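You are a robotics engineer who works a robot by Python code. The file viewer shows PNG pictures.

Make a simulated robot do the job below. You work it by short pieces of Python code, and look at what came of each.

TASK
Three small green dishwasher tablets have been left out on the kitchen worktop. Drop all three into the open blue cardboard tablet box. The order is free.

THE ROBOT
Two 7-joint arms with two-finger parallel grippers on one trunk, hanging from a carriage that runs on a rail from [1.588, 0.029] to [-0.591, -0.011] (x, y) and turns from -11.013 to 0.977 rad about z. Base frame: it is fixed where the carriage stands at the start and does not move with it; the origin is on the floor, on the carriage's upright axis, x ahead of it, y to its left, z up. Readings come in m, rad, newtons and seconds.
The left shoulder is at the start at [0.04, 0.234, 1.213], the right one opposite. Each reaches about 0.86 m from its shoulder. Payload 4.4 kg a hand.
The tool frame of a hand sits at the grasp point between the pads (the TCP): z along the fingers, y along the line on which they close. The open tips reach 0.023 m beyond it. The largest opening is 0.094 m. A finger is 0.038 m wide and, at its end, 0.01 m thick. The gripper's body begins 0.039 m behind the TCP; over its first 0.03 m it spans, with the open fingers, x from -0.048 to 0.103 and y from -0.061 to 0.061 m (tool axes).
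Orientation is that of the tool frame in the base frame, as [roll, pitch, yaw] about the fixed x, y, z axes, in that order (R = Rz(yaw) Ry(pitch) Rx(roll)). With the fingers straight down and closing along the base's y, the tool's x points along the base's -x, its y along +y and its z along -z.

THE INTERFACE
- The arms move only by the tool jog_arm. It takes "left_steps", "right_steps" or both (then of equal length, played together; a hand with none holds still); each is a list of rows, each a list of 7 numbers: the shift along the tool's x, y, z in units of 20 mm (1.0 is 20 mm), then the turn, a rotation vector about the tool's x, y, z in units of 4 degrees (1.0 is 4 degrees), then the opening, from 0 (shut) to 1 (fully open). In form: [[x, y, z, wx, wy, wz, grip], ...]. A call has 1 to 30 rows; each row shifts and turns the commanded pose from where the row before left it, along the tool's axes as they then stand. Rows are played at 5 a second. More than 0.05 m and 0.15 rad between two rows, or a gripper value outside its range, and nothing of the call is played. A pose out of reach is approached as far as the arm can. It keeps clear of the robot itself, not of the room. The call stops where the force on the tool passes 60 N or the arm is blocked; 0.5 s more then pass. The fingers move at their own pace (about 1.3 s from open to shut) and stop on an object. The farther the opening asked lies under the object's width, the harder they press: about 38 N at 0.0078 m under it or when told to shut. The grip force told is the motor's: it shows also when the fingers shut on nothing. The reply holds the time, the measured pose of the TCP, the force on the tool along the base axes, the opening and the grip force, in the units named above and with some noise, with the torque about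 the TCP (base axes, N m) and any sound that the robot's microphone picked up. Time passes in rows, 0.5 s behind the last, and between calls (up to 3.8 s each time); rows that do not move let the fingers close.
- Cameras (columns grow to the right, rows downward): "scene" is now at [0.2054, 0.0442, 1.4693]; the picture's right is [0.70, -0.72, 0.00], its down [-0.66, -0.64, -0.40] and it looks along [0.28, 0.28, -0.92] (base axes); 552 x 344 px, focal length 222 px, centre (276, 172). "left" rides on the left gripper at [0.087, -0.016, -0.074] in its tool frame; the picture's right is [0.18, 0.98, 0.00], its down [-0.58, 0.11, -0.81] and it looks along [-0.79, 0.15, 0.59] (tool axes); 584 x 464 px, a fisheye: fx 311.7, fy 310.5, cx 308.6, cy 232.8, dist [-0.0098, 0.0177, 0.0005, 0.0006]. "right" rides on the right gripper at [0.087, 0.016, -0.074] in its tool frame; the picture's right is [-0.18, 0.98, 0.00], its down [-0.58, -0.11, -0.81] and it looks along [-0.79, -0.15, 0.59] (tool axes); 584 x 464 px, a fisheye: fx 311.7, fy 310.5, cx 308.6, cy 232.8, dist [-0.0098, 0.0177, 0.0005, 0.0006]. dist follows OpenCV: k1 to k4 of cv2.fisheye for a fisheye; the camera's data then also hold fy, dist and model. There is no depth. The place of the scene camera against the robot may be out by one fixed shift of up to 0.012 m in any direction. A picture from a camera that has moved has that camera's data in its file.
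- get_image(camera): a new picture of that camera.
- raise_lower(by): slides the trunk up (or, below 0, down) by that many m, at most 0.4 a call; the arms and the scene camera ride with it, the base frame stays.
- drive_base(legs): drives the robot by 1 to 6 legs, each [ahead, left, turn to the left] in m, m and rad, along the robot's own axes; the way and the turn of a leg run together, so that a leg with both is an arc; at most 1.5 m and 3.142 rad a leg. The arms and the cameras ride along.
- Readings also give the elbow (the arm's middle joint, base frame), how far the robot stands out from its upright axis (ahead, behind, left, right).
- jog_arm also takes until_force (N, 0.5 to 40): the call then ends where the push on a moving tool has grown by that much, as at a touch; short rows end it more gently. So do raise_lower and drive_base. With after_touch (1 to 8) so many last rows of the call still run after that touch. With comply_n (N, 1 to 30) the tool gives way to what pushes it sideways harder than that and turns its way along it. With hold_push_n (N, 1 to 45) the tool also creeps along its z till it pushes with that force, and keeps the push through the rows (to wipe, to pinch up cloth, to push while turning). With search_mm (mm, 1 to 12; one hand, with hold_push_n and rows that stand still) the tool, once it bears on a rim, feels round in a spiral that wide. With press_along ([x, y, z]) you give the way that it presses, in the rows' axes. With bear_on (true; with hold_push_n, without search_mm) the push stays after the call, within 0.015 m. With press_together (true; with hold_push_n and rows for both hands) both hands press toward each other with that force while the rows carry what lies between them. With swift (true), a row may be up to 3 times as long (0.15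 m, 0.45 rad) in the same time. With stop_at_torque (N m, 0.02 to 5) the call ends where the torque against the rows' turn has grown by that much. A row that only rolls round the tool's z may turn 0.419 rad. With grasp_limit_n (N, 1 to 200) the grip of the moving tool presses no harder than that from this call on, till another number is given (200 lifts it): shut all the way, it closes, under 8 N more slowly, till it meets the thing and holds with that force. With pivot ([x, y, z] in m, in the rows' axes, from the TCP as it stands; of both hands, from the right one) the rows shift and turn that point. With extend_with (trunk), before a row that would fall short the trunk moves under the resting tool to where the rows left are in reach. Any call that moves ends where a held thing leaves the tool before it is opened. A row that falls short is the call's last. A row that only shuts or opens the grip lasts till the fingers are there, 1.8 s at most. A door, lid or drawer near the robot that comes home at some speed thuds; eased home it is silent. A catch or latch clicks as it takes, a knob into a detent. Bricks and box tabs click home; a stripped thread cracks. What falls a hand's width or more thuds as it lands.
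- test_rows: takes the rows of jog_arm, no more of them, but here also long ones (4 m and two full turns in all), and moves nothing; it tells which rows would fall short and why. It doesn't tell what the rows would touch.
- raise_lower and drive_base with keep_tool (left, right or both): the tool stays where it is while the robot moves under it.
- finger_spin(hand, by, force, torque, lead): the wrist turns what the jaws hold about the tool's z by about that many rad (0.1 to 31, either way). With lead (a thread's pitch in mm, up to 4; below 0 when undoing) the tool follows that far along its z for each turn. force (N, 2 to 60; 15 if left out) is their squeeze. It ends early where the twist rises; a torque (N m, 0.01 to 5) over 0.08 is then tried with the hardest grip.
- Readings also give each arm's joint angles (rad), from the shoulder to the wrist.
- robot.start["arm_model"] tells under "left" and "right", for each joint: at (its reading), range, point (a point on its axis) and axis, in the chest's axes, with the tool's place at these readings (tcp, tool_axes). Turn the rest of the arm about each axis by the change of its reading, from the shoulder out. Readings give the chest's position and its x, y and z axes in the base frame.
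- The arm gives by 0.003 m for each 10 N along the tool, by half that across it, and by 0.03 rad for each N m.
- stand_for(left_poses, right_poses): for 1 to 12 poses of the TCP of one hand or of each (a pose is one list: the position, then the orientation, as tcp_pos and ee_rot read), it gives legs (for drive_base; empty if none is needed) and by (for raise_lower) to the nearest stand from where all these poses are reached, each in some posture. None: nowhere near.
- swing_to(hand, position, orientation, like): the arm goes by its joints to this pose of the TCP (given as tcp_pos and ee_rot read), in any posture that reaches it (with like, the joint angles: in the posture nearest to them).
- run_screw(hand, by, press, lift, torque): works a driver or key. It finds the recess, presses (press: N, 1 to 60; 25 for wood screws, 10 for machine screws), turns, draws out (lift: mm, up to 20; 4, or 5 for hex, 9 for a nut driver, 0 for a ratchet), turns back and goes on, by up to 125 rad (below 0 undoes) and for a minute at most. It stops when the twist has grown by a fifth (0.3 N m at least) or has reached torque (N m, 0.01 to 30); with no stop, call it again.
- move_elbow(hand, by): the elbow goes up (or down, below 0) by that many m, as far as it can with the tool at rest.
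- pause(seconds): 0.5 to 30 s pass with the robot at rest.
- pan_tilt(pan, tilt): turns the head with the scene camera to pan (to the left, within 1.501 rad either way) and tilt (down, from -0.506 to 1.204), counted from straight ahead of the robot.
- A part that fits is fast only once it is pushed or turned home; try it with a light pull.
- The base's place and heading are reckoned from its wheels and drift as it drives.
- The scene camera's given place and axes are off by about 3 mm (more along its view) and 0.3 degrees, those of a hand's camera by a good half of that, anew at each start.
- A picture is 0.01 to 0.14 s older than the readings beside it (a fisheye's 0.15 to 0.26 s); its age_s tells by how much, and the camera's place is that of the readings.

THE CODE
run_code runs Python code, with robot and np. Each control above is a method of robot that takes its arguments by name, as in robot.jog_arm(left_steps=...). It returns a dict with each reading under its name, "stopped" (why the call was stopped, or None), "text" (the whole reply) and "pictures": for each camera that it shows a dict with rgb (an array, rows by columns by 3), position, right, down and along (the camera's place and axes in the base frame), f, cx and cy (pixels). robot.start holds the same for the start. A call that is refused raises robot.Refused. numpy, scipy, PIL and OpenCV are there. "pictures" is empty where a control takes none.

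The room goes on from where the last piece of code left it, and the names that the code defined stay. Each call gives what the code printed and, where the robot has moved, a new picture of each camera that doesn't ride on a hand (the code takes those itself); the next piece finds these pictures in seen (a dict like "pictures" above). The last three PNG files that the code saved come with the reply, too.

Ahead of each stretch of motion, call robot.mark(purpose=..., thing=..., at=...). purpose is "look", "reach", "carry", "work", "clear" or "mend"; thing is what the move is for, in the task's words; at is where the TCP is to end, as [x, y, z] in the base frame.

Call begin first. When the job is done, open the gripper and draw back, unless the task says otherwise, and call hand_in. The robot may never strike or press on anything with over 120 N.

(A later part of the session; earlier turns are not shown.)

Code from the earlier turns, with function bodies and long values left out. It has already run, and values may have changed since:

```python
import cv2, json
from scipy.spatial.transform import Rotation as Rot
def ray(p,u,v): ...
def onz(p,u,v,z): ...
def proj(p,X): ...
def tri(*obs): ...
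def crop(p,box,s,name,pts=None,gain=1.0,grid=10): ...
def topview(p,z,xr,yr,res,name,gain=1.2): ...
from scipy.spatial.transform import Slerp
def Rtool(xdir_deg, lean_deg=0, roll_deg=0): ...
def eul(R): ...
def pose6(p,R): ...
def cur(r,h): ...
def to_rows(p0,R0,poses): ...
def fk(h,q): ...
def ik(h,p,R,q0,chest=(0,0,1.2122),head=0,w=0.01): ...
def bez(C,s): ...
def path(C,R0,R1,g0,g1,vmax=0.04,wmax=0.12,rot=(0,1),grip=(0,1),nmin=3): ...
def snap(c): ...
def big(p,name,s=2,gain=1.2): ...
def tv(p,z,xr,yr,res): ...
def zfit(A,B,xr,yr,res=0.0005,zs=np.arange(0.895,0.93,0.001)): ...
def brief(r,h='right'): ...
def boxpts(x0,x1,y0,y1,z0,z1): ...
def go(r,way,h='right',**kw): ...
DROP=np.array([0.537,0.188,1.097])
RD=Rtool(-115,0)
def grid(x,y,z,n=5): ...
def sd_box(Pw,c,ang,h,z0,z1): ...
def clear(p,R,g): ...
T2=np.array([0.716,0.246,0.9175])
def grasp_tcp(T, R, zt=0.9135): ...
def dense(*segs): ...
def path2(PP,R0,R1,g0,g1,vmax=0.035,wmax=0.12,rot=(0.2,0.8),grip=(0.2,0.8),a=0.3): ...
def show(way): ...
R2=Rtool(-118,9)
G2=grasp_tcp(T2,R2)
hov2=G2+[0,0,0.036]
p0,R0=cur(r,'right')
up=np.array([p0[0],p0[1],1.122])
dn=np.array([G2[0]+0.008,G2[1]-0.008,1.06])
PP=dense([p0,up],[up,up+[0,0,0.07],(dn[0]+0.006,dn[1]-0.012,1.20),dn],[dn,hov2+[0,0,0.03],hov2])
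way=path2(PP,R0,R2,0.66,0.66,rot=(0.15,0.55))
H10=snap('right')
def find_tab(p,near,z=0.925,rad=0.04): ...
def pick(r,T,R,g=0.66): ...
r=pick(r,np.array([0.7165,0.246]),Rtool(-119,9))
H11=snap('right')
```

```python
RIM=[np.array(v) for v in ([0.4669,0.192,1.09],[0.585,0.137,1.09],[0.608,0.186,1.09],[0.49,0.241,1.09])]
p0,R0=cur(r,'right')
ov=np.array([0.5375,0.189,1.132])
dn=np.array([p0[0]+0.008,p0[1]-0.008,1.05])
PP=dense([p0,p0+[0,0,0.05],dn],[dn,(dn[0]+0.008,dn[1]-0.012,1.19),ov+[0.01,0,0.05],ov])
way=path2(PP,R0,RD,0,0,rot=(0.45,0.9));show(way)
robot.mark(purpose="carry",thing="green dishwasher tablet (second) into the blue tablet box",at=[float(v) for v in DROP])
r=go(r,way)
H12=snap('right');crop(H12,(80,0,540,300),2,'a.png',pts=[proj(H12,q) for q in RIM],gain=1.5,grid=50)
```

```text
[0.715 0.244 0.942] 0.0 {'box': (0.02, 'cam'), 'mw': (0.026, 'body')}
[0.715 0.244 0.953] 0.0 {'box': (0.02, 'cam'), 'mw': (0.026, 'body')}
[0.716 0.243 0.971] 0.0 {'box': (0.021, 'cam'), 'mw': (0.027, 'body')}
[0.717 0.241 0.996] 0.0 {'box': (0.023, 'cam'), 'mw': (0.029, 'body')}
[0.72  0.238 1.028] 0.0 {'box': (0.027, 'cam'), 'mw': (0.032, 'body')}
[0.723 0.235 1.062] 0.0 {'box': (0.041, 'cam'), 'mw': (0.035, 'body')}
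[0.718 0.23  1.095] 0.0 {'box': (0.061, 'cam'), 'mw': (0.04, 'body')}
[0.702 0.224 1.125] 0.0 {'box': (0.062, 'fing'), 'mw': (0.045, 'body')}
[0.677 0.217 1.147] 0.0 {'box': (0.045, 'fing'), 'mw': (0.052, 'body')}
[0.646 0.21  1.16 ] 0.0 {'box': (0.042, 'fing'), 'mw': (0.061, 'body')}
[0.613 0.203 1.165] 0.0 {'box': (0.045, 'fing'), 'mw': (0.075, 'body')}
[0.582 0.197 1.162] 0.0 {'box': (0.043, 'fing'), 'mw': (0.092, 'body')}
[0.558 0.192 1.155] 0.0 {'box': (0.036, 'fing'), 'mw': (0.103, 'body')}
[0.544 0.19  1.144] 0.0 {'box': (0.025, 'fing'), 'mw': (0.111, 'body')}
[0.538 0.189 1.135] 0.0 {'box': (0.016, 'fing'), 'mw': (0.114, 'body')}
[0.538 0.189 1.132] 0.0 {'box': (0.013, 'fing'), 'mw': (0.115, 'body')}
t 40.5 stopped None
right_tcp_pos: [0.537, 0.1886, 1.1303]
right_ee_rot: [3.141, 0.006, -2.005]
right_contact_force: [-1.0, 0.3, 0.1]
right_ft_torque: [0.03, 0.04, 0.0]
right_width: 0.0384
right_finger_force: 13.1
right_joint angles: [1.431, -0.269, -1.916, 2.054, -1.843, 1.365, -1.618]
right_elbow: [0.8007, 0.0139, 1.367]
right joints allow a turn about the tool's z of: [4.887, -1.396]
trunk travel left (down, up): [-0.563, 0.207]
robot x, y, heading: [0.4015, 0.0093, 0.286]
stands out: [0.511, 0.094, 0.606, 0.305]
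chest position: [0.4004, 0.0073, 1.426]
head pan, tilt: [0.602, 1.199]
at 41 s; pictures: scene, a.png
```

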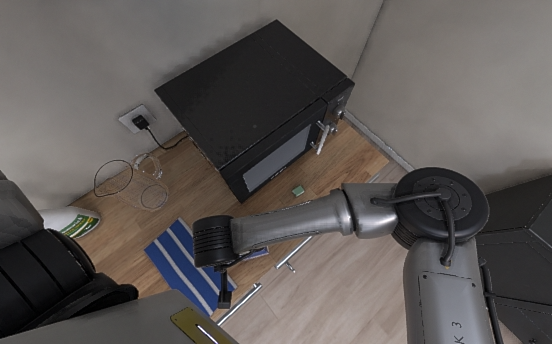

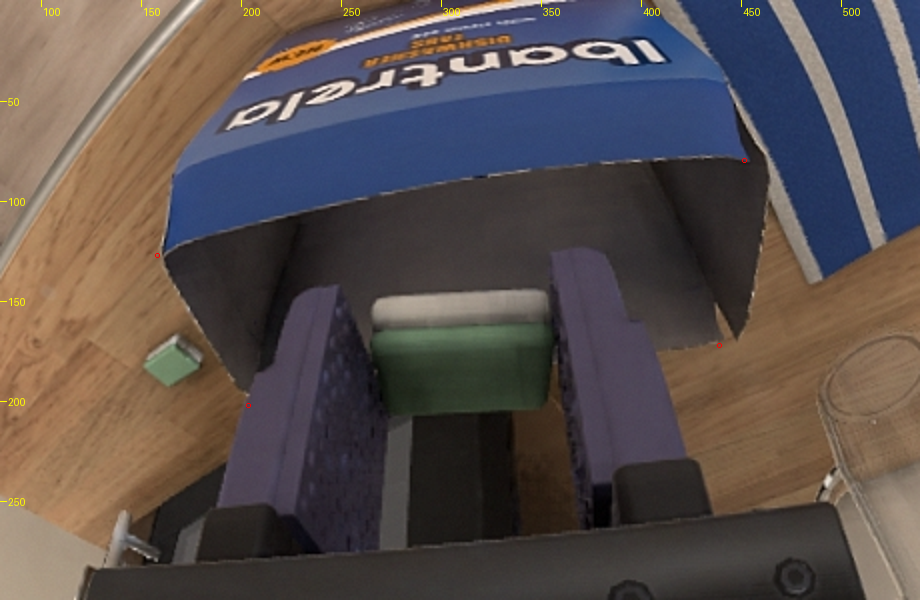

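```python
def drop(r,name):
    p0,R0=cur(r,'right');D=np.array([0.5365,0.1885,1.099])
    robot.mark(purpose="carry",thing=name+" into the blue tablet box",at=[float(v) for v in D])
    r=go(r,path([p0,D],R0,RD,0,0,vmax=0.014,nmin=4))
    if r['stopped'] is None and abs(r['right_tcp_pos'][2]-D[2])<0.004 and np.linalg.norm(r['right_contact_force'])<2.5:
        robot.mark(purpose="clear",thing=name+", let go in the blue tablet box",at=[float(v) for v in D])
        r=robot.jog_arm(right_steps=[[0,0,0,0,0,0,0.66]]);brief(r)
    return r
r=drop(r,"green dishwasher tablet (second)")
H13=snap('right');big(H13,'a.png',s=1,gain=1.6)
T3=np.array([0.799,0.225]);print(find_tab(H12,T3))
p0,R0=cur(r,'right')
for xd,lean in ((-94,0),(-94,5),(-97,4),(-100,4)):
    R3=Rtool(xd,lean);G3=grasp_tcp(T3,R3);hov3=G3+[0,0,0.036]
    up=np.array([p0[0],p0[1],1.122]);dn=np.array([G3[0]-0.004,G3[1]-0.004,1.04])
    PP=dense([p0,up],[up,up+[0,0,0.075],(dn[0]-0.02,dn[1]-0.012,1.19),dn],[dn,hov3+[0,0,0.025],hov3])
    way=path2(PP,R0,R3,0.66,0.66,rot=(0.15,0.75),vmax=0.04)
    print(xd,lean,len(way),clear(G3,R3,0.66),robot.test_rows(right_steps=to_rows(p0,R0,way+[(G3,R3,0.66)]))['text'])
```

```text
t 41.8 stopped None
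right_tcp_pos: [0.5359, 0.1883, 1.1004]
right_ee_rot: [3.139, -0.001, -2.01]
right_contact_force: [-0.6, 0.4, 0.0]
right_ft_torque: [0.03, 0.04, 0.0]
right_width: 0.0384
right_finger_force: 13.0
right_joint angles: [1.386, -0.274, -1.983, 2.016, -1.895, 1.328, -1.623]
right_elbow: [0.8011, 0.016, 1.3489]
right joints allow a turn about the tool's z of: [4.887, -1.396]
trunk travel left (down, up): [-0.563, 0.207]
robot x, y, heading: [0.4015, 0.0093, 0.286]
stands out: [0.511, 0.094, 0.606, 0.305]
chest position: [0.4003, 0.0074, 1.426]
head pan, tilt: [0.602, 1.199]
t 42.7 stopped None
right_tcp_pos: [0.5359, 0.1884, 1.1003]
right_ee_rot: [3.139, -0.001, -2.01]
right_contact_force: [-0.9, 0.0, 0.4]
right_mean force: [-0.03, -0.2, -0.16]
right_ft_torque: [-0.01, -0.01, -0.01]
right_width: 0.0623
right_finger_force: 0.1
right_joint angles: [1.386, -0.274, -1.983, 2.016, -1.895, 1.328, -1.623]
right_elbow: [0.8011, 0.016, 1.3489]
right joints allow a turn about the tool's z of: [4.887, -1.396]
trunk travel left (down, up): [-0.563, 0.207]
robot x, y, heading: [0.4015, 0.0093, 0.286]
stands out: [0.511, 0.094, 0.606, 0.305]
chest position: [0.4004, 0.0074, 1.426]
head pan, tilt: [0.602, 1.199]
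heard: thud
(array([0.7967, 0.225 ]), 0.0365, 0.0256, -5.0)
-94 0 16 {'box': (0.124, 'wrist'), 'mw': (0.03, 'wrist')} every row is in reach
-94 5 16 {'box': (0.121, 'wrist'), 'mw': (0.046, 'wrist')} every row is in reach
-97 4 16 {'box': (0.121, 'wrist'), 'mw': (0.043, 'wrist')} every row is in reach
-100 4 16 {'box': (0.12, 'wrist'), 'mw': (0.043, 'wrist')} every row is in reach
at 43 s; pictures: scene, a.png
```

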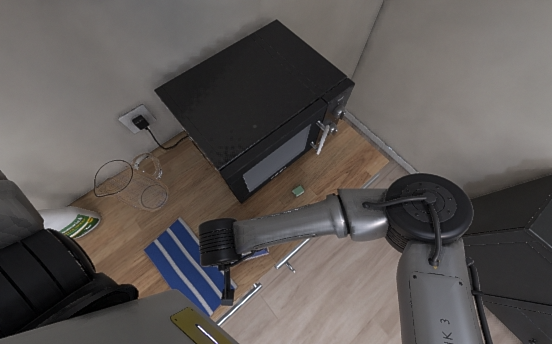

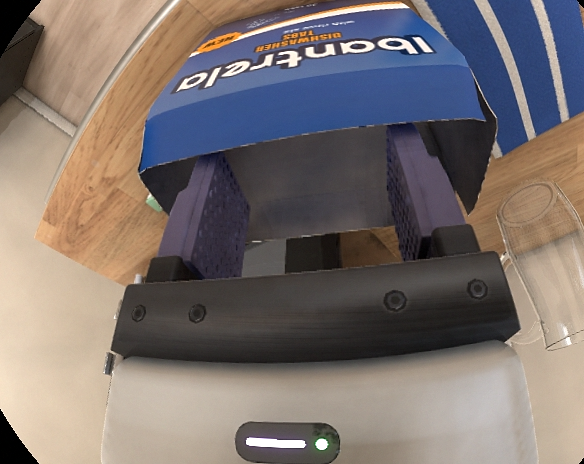

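```python
T3=np.array([0.798,0.225]);R3=Rtool(-96,3);G3=grasp_tcp(T3,R3);hov3=G3+[0,0,0.036]
up=np.array([p0[0],p0[1],1.125]);dn=np.array([G3[0]-0.004,G3[1]-0.004,1.03])
PP=dense([p0,up],[up,up+[0,0,0.075],(dn[0]-0.02,dn[1]-0.012,1.19),dn],[dn,hov3+[0,0,0.025],hov3])
way=path2(PP,R0,R3,0.66,0.66,rot=(0.15,0.75),vmax=0.038);show(way)
ok=all(clear(*w)['box'][0]>0.015 or np.linalg.norm(w[0][:2]-p0[:2])<0.004 for w in way) and all(clear(*w)['mw'][0]>0.025 for w in way)
print(ok)
if ok:
    robot.mark(purpose="reach",thing="green dishwasher tablet (third, by the microwave)",at=[float(v) for v in G3])
    r=go(r,way)
    H14=snap('right');big(H14,'a.png');print(find_tab(H14,T3))
    S5=snap('scene');crop(S5,(195,215,285,280),10,'b.png',gain=2.2)
```

```text
[0.536 0.188 1.104] 0.66 {'box': (-0.015, 'fing'), 'mw': (0.108, 'wrist')}
[0.536 0.188 1.115] 0.66 {'box': (-0.005, 'fing'), 'mw': (0.114, 'wrist')}
[0.537 0.188 1.132] 0.66 {'box': (0.013, 'fing'), 'mw': (0.115, 'body')}
[0.55  0.19  1.153] 0.66 {'box': (0.033, 'fing'), 'mw': (0.109, 'body')}
[0.579 0.192 1.166] 0.66 {'box': (0.047, 'fing'), 'mw': (0.097, 'body')}
[0.615 0.195 1.17 ] 0.66 {'box': (0.051, 'fing'), 'mw': (0.084, 'body')}
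[0.651 0.199 1.167] 0.66 {'box': (0.048, 'fing'), 'mw': (0.075, 'body')}
[0.686 0.203 1.158] 0.66 {'box': (0.044, 'fing'), 'mw': (0.072, 'body')}
[0.718 0.206 1.142] 0.66 {'box': (0.059, 'fing'), 'mw': (0.07, 'body')}
[0.747 0.21  1.121] 0.66 {'box': (0.085, 'fing'), 'mw': (0.07, 'body')}
[0.771 0.214 1.093] 0.66 {'box': (0.108, 'fing'), 'mw': (0.068, 'body')}
[0.787 0.217 1.061] 0.66 {'box': (0.119, 'body'), 'mw': (0.054, 'wrist')}
[0.794 0.22  1.03 ] 0.66 {'box': (0.126, 'body'), 'mw': (0.044, 'wrist')}
[0.796 0.222 1.005] 0.66 {'box': (0.128, 'body'), 'mw': (0.041, 'wrist')}
[0.798 0.224 0.988] 0.66 {'box': (0.129, 'body'), 'mw': (0.04, 'wrist')}
[0.798 0.224 0.977] 0.66 {'box': (0.127, 'wrist'), 'mw': (0.04, 'wrist')}
[0.798 0.224 0.973] 0.66 {'box': (0.126, 'wrist'), 'mw': (0.04, 'wrist')}
True
t 46.4 stopped None
right_tcp_pos: [0.7999, 0.2234, 0.9739]
right_ee_rot: [3.141, 0.046, -1.673]
right_contact_force: [-0.6, 0.1, 0.3]
right_ft_torque: [-0.01, 0.0, -0.02]
right_width: 0.0623
right_finger_force: 0.0
right_joint angles: [1.243, -0.033, -2.018, 1.326, -1.834, 1.042, -2.819]
right_elbow: [0.8291, -0.0697, 1.294]
right joints allow a turn about the tool's z of: [6.283, -0.175]
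trunk travel left (down, up): [-0.563, 0.207]
robot x, y, heading: [0.4015, 0.0093, 0.286]
stands out: [0.511, 0.094, 0.606, 0.299]
chest position: [0.4004, 0.0074, 1.4259]
head pan, tilt: [0.602, 1.199]
(array([0.7989, 0.2238]), 0.034, 0.0259, -5.7)
at 46 s; pictures: scene, a.png, b.png
```

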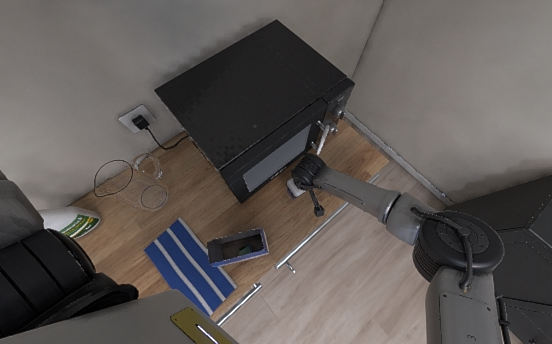

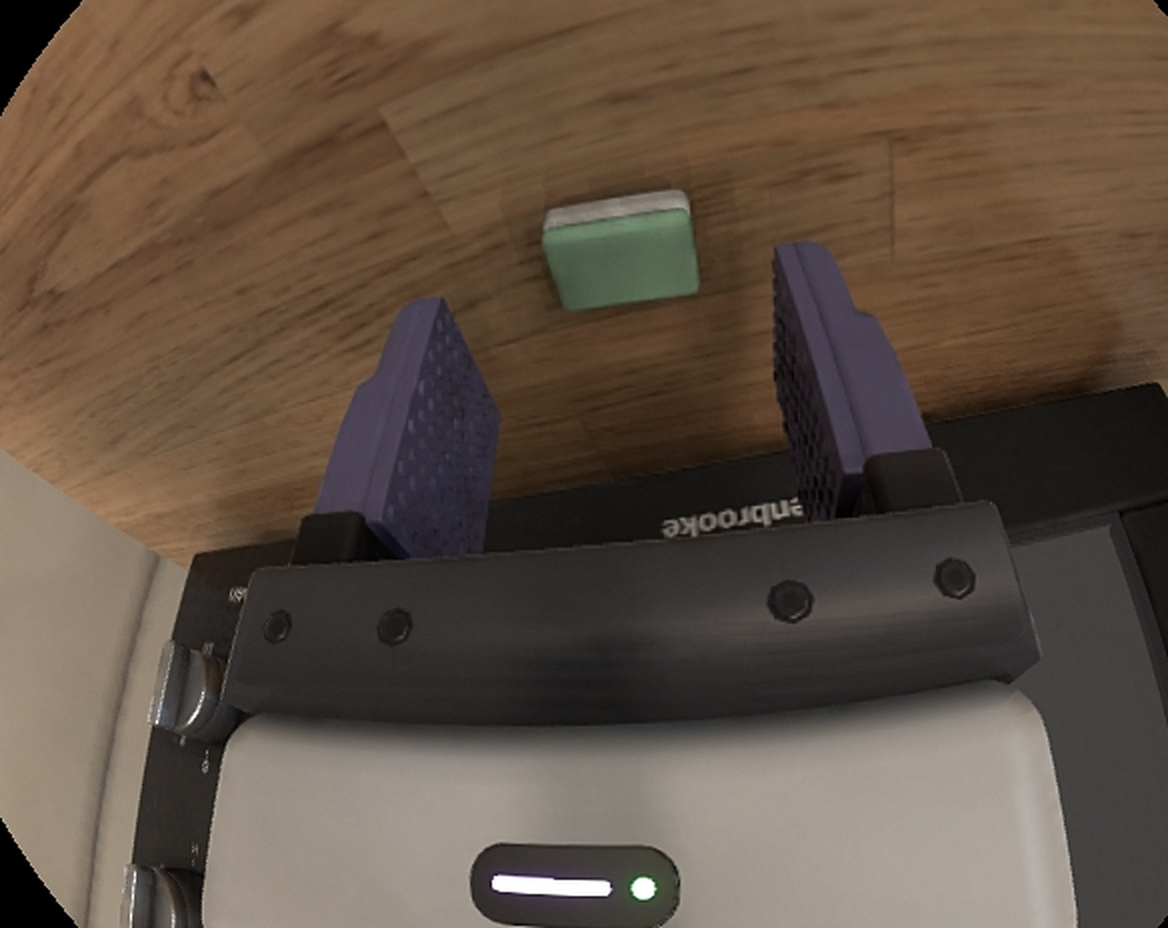

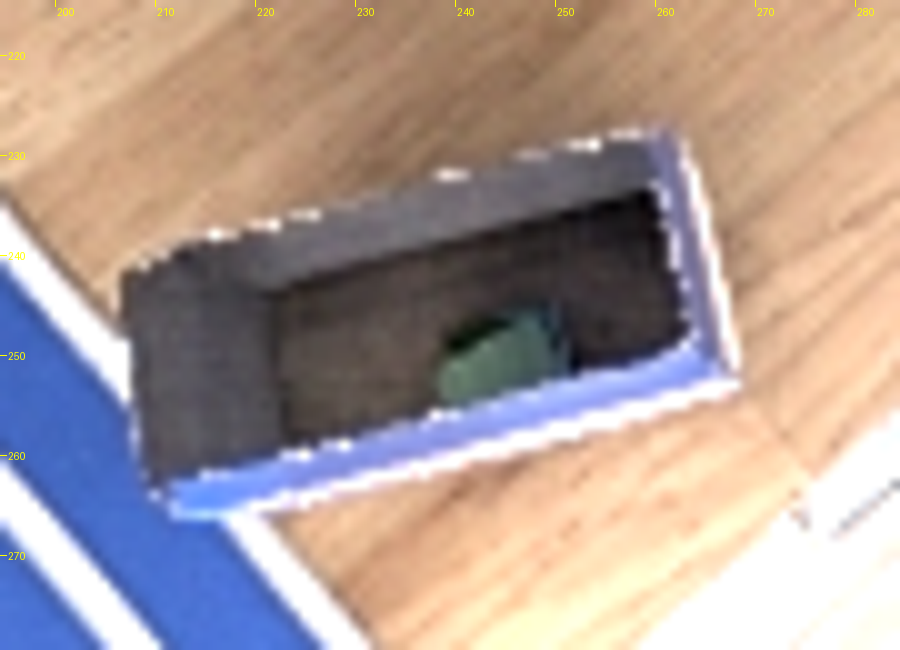

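```python
r=pick(r,np.array([0.799,0.2245]),Rtool(-96,3))
H15=snap('right');big(H15,'a.png',s=1)
```

```text
t 48.3 stopped None
right_tcp_pos: [0.799, 0.2242, 0.9362]
right_ee_rot: [-3.136, 0.056, -1.675]
right_contact_force: [0.1, 0.0, 0.6]
right_ft_torque: [0.02, 0.01, 0.0]
right_width: 0.0623
right_finger_force: 0.1
right_joint angles: [1.175, -0.061, -2.044, 1.227, -1.862, 0.99, -2.852]
right_elbow: [0.8158, -0.0622, 1.2688]
right joints allow a turn about the tool's z of: [6.283, -0.175]
trunk travel left (down, up): [-0.563, 0.207]
robot x, y, heading: [0.4015, 0.0093, 0.286]
stands out: [0.511, 0.094, 0.606, 0.298]
chest position: [0.4003, 0.0074, 1.426]
head pan, tilt: [0.602, 1.199]
tablet in tool frame [0.0039 0.001  0.0185] 0.0333 0.0263 -5.9
t 50.5 stopped None
right_tcp_pos: [0.799, 0.2242, 0.9363]
right_ee_rot: [-3.136, 0.056, -1.675]
right_contact_force: [0.6, 0.2, -0.7]
right_mean force: [0.09, 0.1, 0.12]
right_ft_torque: [0.02, 0.02, 0.0]
right_width: 0.0353
right_finger_force: 13.8
right_joint angles: [1.175, -0.061, -2.044, 1.227, -1.862, 0.99, -2.852]
right_elbow: [0.8158, -0.0622, 1.2688]
right joints allow a turn about the tool's z of: [6.283, -0.175]
trunk travel left (down, up): [-0.563, 0.207]
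robot x, y, heading: [0.4015, 0.0093, 0.286]
stands out: [0.511, 0.094, 0.606, 0.298]
chest position: [0.4004, 0.0074, 1.426]
head pan, tilt: [0.602, 1.199]
at 51 s; pictures: scene, a.png
```

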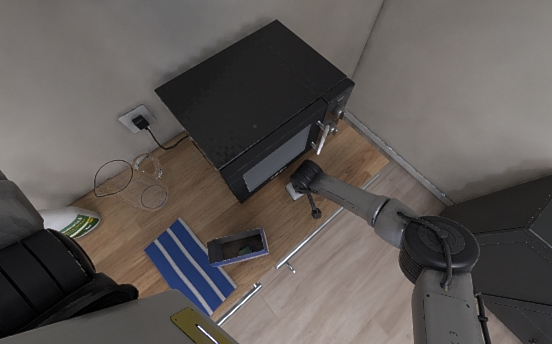

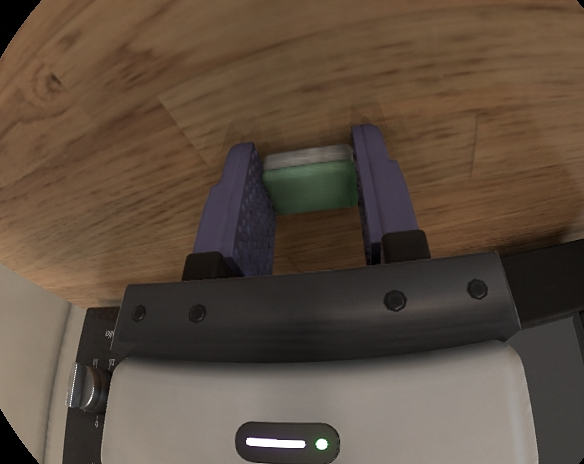

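```python
p0,R0=cur(r,'right')
dn=np.array([p0[0]-0.004,p0[1]-0.004,1.0])
PP=dense([p0,p0+[0,0,0.03],dn],[dn,(dn[0]-0.02,dn[1]-0.014,1.18),ov+[0.03,0,0.07],ov])
way=path2(PP,R0,RD,0,0,rot=(0.25,0.9),vmax=0.038)
print(len(way),min(clear(*w)['box'][0] for w in way[:-3]),min(clear(*w)['mw'][0] for w in way))
if min(clear(*w)['box'][0] for w in way[:-3])>0.02 and min(clear(*w)['mw'][0] for w in way)>0.025:
    robot.mark(purpose="carry",thing="green dishwasher tablet (third) into the blue tablet box",at=[float(v) for v in DROP])
    r=go(r,way)
    H16=snap('right');crop(H16,(80,0,540,300),2,'a.png',pts=[proj(H16,q) for q in RIM],gain=1.5,grid=50)
```

```text
17 0.036 0.04
t 54.2 stopped None
right_tcp_pos: [0.5368, 0.19, 1.1333]
right_ee_rot: [3.137, -0.005, -2.012]
right_contact_force: [-0.8, 0.0, -0.4]
right_ft_torque: [0.0, 0.01, 0.0]
right_width: 0.0353
right_finger_force: 14.3
right_joint angles: [1.429, -0.265, -1.902, 2.051, -1.827, 1.374, -1.623]
right_elbow: [0.8049, 0.0147, 1.3624]
right joints allow a turn about the tool's z of: [4.887, -1.396]
trunk travel left (down, up): [-0.563, 0.207]
robot x, y, heading: [0.4015, 0.0093, 0.286]
stands out: [0.511, 0.094, 0.606, 0.305]
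chest position: [0.4003, 0.0074, 1.426]
head pan, tilt: [0.602, 1.199]
at 54 s; pictures: scene, a.png
```

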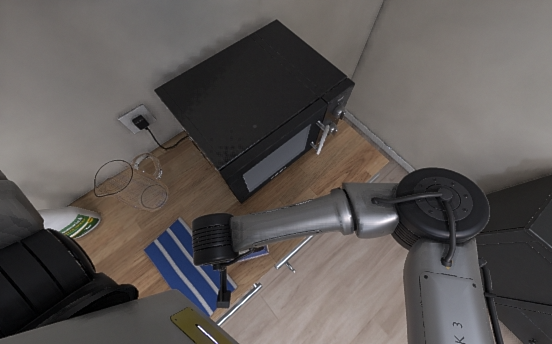

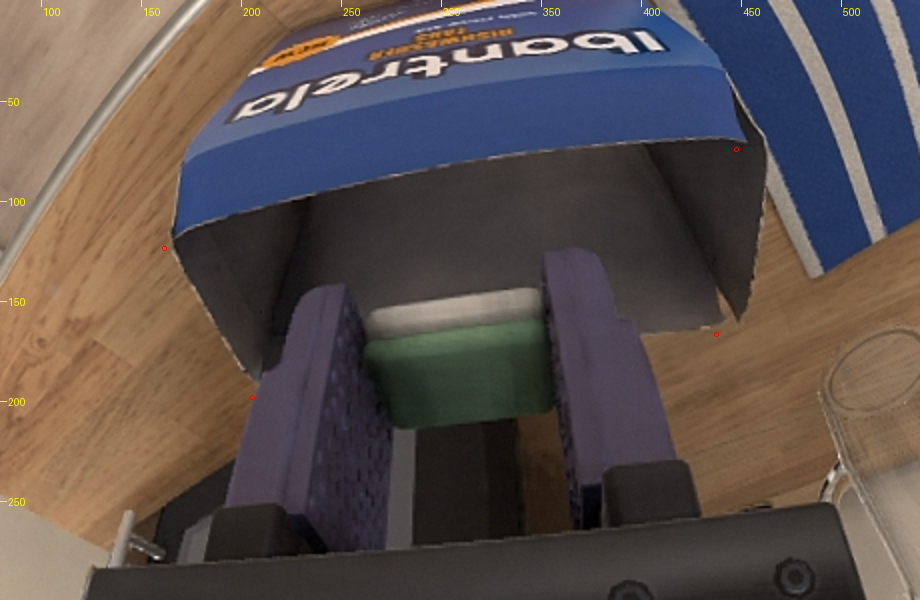

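```python
H17=snap('right');crop(H17,(80,0,540,300),2,'c.png',pts=[proj(H17,q) for q in RIM],gain=1.5,grid=50)
r=drop(r,"green dishwasher tablet (third)")
if r['right_width']>0.055:
    p0,R0=cur(r,'right')
    up=np.array([p0[0],p0[1],1.128]);end=np.array([0.70,0.02,1.23])
    PP=dense([p0,up],[up,up+[0,0,0.07],(0.62,0.10,1.23),end])
    way=path2(PP,R0,RD,0.66,1.0,grip=(0.3,0.9),vmax=0.035);show(way)
    robot.mark(purpose="clear",thing="blue tablet box",at=[float(v) for v in end])
    r=go(r,way)
S6=snap('scene');big(S6,'a.png');crop(S6,(195,215,285,280),10,'b.png',gain=2.4)
```

```text
t 55.4 stopped None
right_tcp_pos: [0.5368, 0.1889, 1.099]
right_ee_rot: [3.14, 0.002, -2.005]
right_contact_force: [-0.2, -0.4, -0.7]
right_ft_torque: [0.0, -0.01, -0.01]
right_width: 0.0353
right_finger_force: 13.6
right_joint angles: [1.381, -0.271, -1.983, 2.016, -1.902, 1.332, -1.63]
right_elbow: [0.8003, 0.0137, 1.3482]
right joints allow a turn about the tool's z of: [5.061, -1.396]
trunk travel left (down, up): [-0.563, 0.207]
robot x, y, heading: [0.4015, 0.0093, 0.286]
stands out: [0.511, 0.094, 0.606, 0.305]
chest position: [0.4004, 0.0074, 1.426]
head pan, tilt: [0.602, 1.199]
t 56.2 stopped None
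right_tcp_pos: [0.5368, 0.1889, 1.0989]
right_ee_rot: [3.14, 0.002, -2.005]
right_contact_force: [0.7, -0.1, 0.5]
right_mean force: [0.06, -0.28, -0.14]
right_ft_torque: [-0.02, 0.0, 0.03]
right_width: 0.0623
right_finger_force: 0.0
right_joint angles: [1.381, -0.271, -1.983, 2.016, -1.902, 1.332, -1.63]
right_elbow: [0.8003, 0.0137, 1.3482]
right joints allow a turn about the tool's z of: [5.061, -1.396]
trunk travel left (down, up): [-0.563, 0.207]
robot x, y, heading: [0.4015, 0.0093, 0.286]
stands out: [0.511, 0.094, 0.606, 0.305]
chest position: [0.4004, 0.0074, 1.426]
head pan, tilt: [0.602, 1.199]
heard: thud
[0.537 0.189 1.103] 0.66 {'box': (-0.016, 'fing'), 'mw': (0.108, 'wrist')}
[0.537 0.189 1.116] 0.66 {'box': (-0.003, 'fing'), 'mw': (0.115, 'body')}
[0.537 0.188 1.138] 0.66 {'box': (0.019, 'fing'), 'mw': (0.115, 'body')}
[0.546 0.179 1.165] 0.66 {'box': (0.046, 'fing'), 'mw': (0.122, 'body')}
[0.563 0.161 1.187] 0.68 {'box': (0.068, 'fing'), 'mw': (0.137, 'body')}
[0.584 0.139 1.203] 0.74 {'box': (0.084, 'fing'), 'mw': (0.152, 'fing')}
[0.606 0.116 1.213] 0.8 {'box': (0.094, 'fing'), 'mw': (0.165, 'fing')}
[0.628 0.093 1.221] 0.87 {'box': (0.102, 'fing'), 'mw': (0.183, 'fing')}
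[0.652 0.069 1.226] 0.93 {'box': (0.11, 'fing'), 'mw': (0.204, 'fing')}
[0.673 0.048 1.229] 0.98 {'box': (0.122, 'fing'), 'mw': (0.225, 'fing')}
[0.688 0.032 1.23 ] 1.0 {'box': (0.133, 'fing'), 'mw': (0.24, 'fing')}
[0.697 0.023 1.23 ] 1.0 {'box': (0.141, 'fing'), 'mw': (0.25, 'fing')}
[0.7  0.02 1.23] 1.0 {'box': (0.144, 'fing'), 'mw': (0.253, 'fing')}
t 59.1 stopped None
right_tcp_pos: [0.7014, 0.0193, 1.231]
right_ee_rot: [-3.141, 0.003, -2.011]
right_contact_force: [-0.7, -0.1, 0.6]
right_ft_torque: [-0.01, 0.01, 0.02]
right_width: 0.0921
right_finger_force: 0.0
right_joint angles: [1.649, 0.485, -1.775, 2.45, -1.66, 1.408, -2.021]
right_elbow: [0.877, -0.2506, 1.4455]
right joints allow a turn about the tool's z of: [5.061, -0.873]
trunk travel left (down, up): [-0.563, 0.207]
robot x, y, heading: [0.4015, 0.0093, 0.286]
stands out: [0.511, 0.094, 0.606, 0.454]
chest position: [0.4004, 0.0073, 1.426]
head pan, tilt: [0.602, 1.199]
at 59 s; pictures: scene, c.png, a.png, b.png
```

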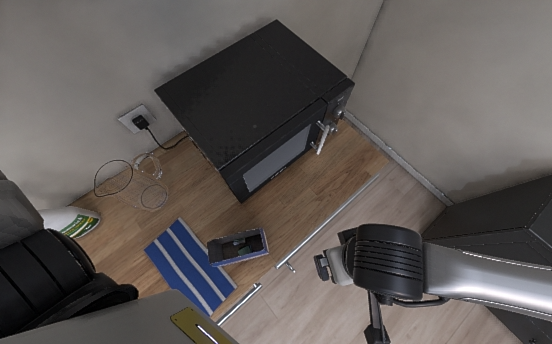

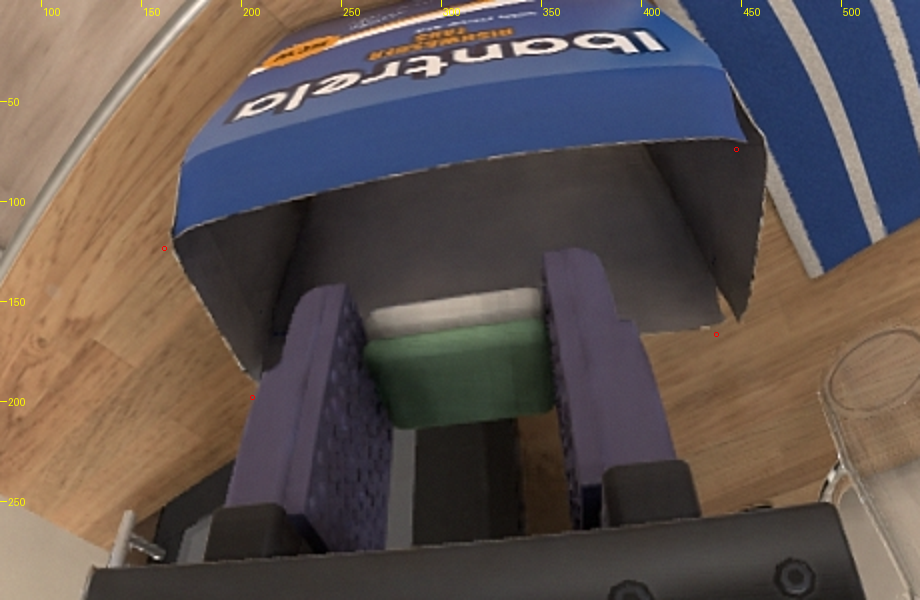

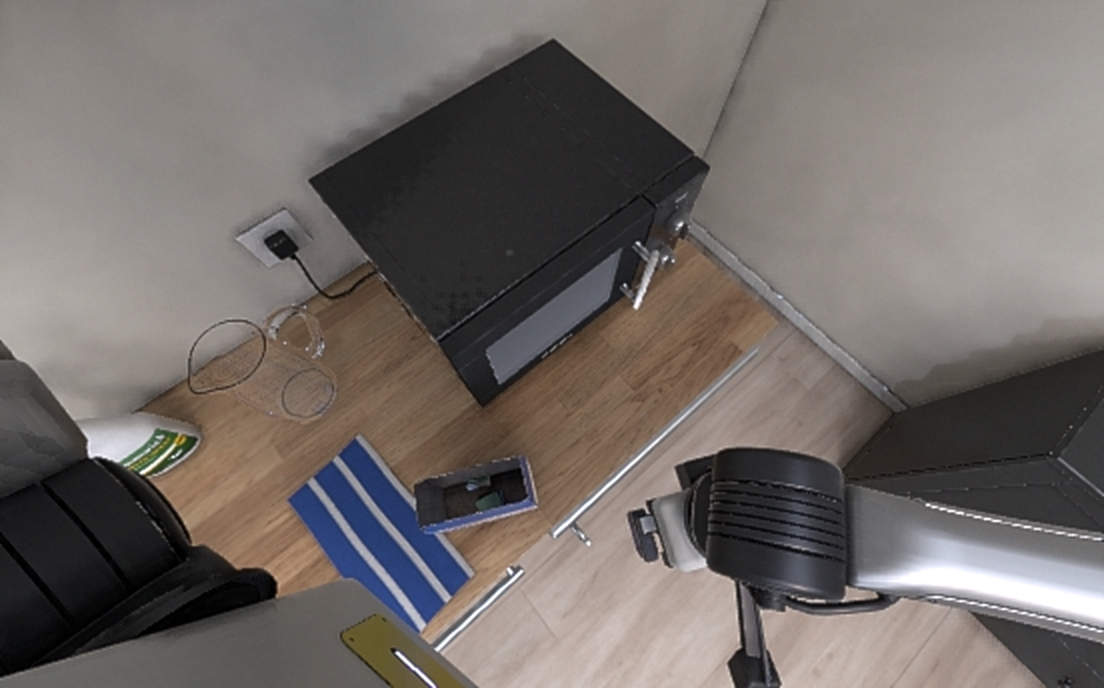

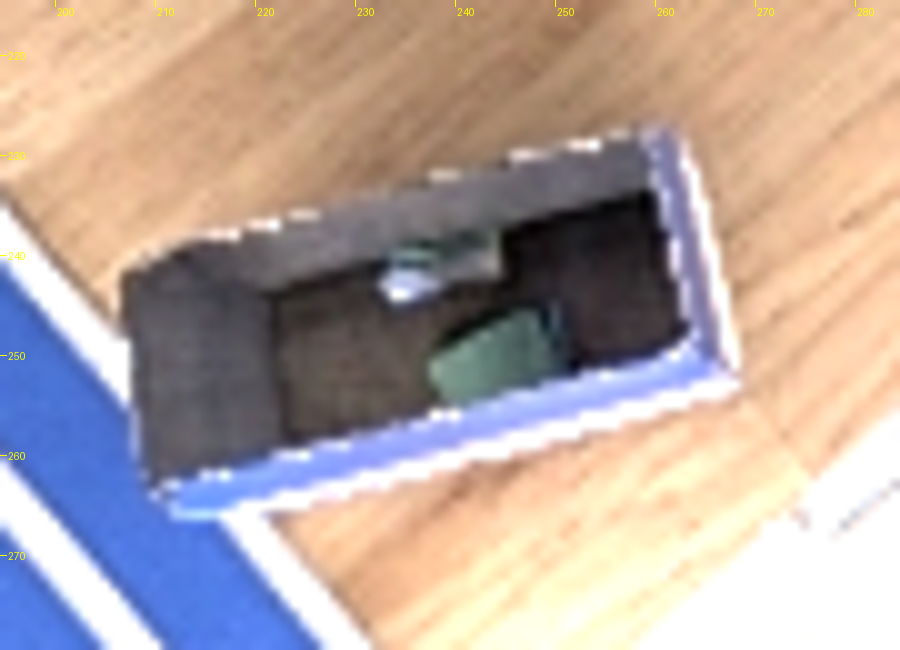

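```python
acc=np.mean([snap('scene')['rgb'].astype(float) for _ in range(8)],0)
pp=dict(S6);pp['rgb']=255*(acc/255)**0.6
crop(pp,(222,228,268,264),20,'a.png',gain=1.5,grid=5)
Hn=snap('right');big(Hn,'b.png',s=1,gain=1.3)
print([ (proj(S6,q)).round(1) for q in RIM])
```

```text
[array([212.7, 261.9]), array([264.2, 248.3]), array([259.6, 227. ]), array([209.8, 239.7])]
at 59 s; pictures: a.png, b.png
```

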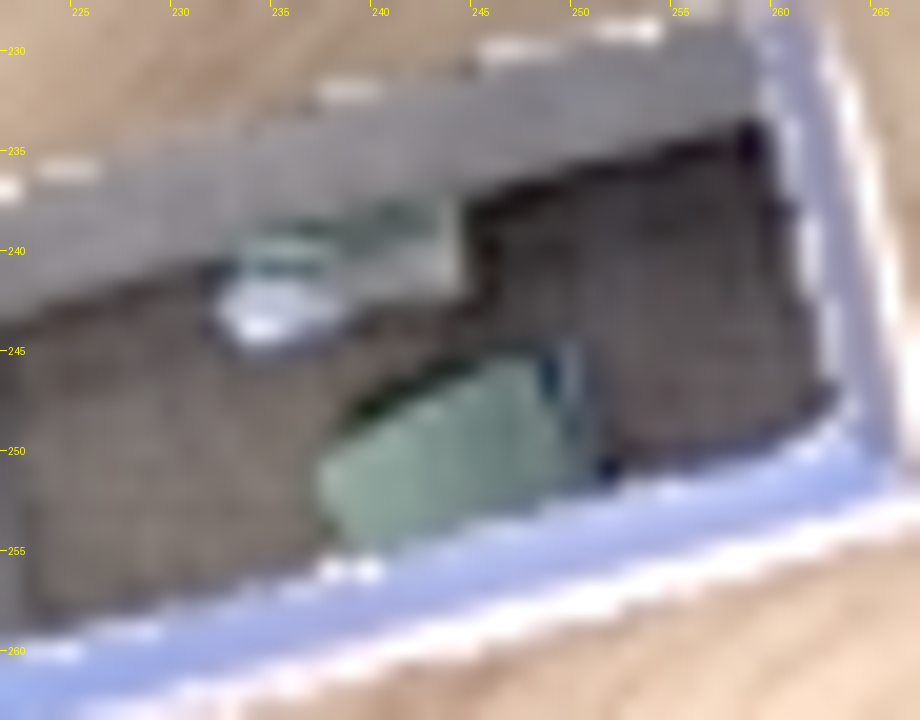

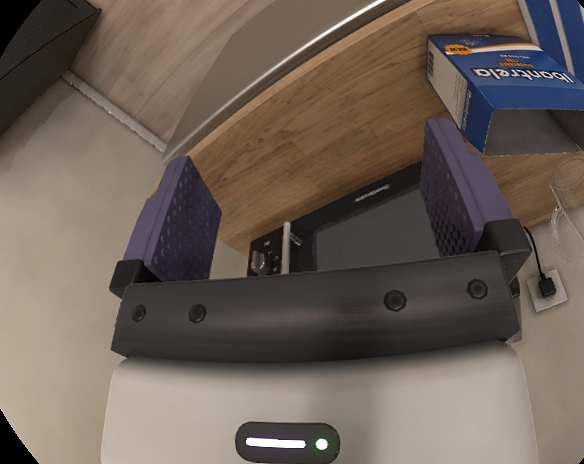

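Request:
hand_in()

```text
Handed in.
```

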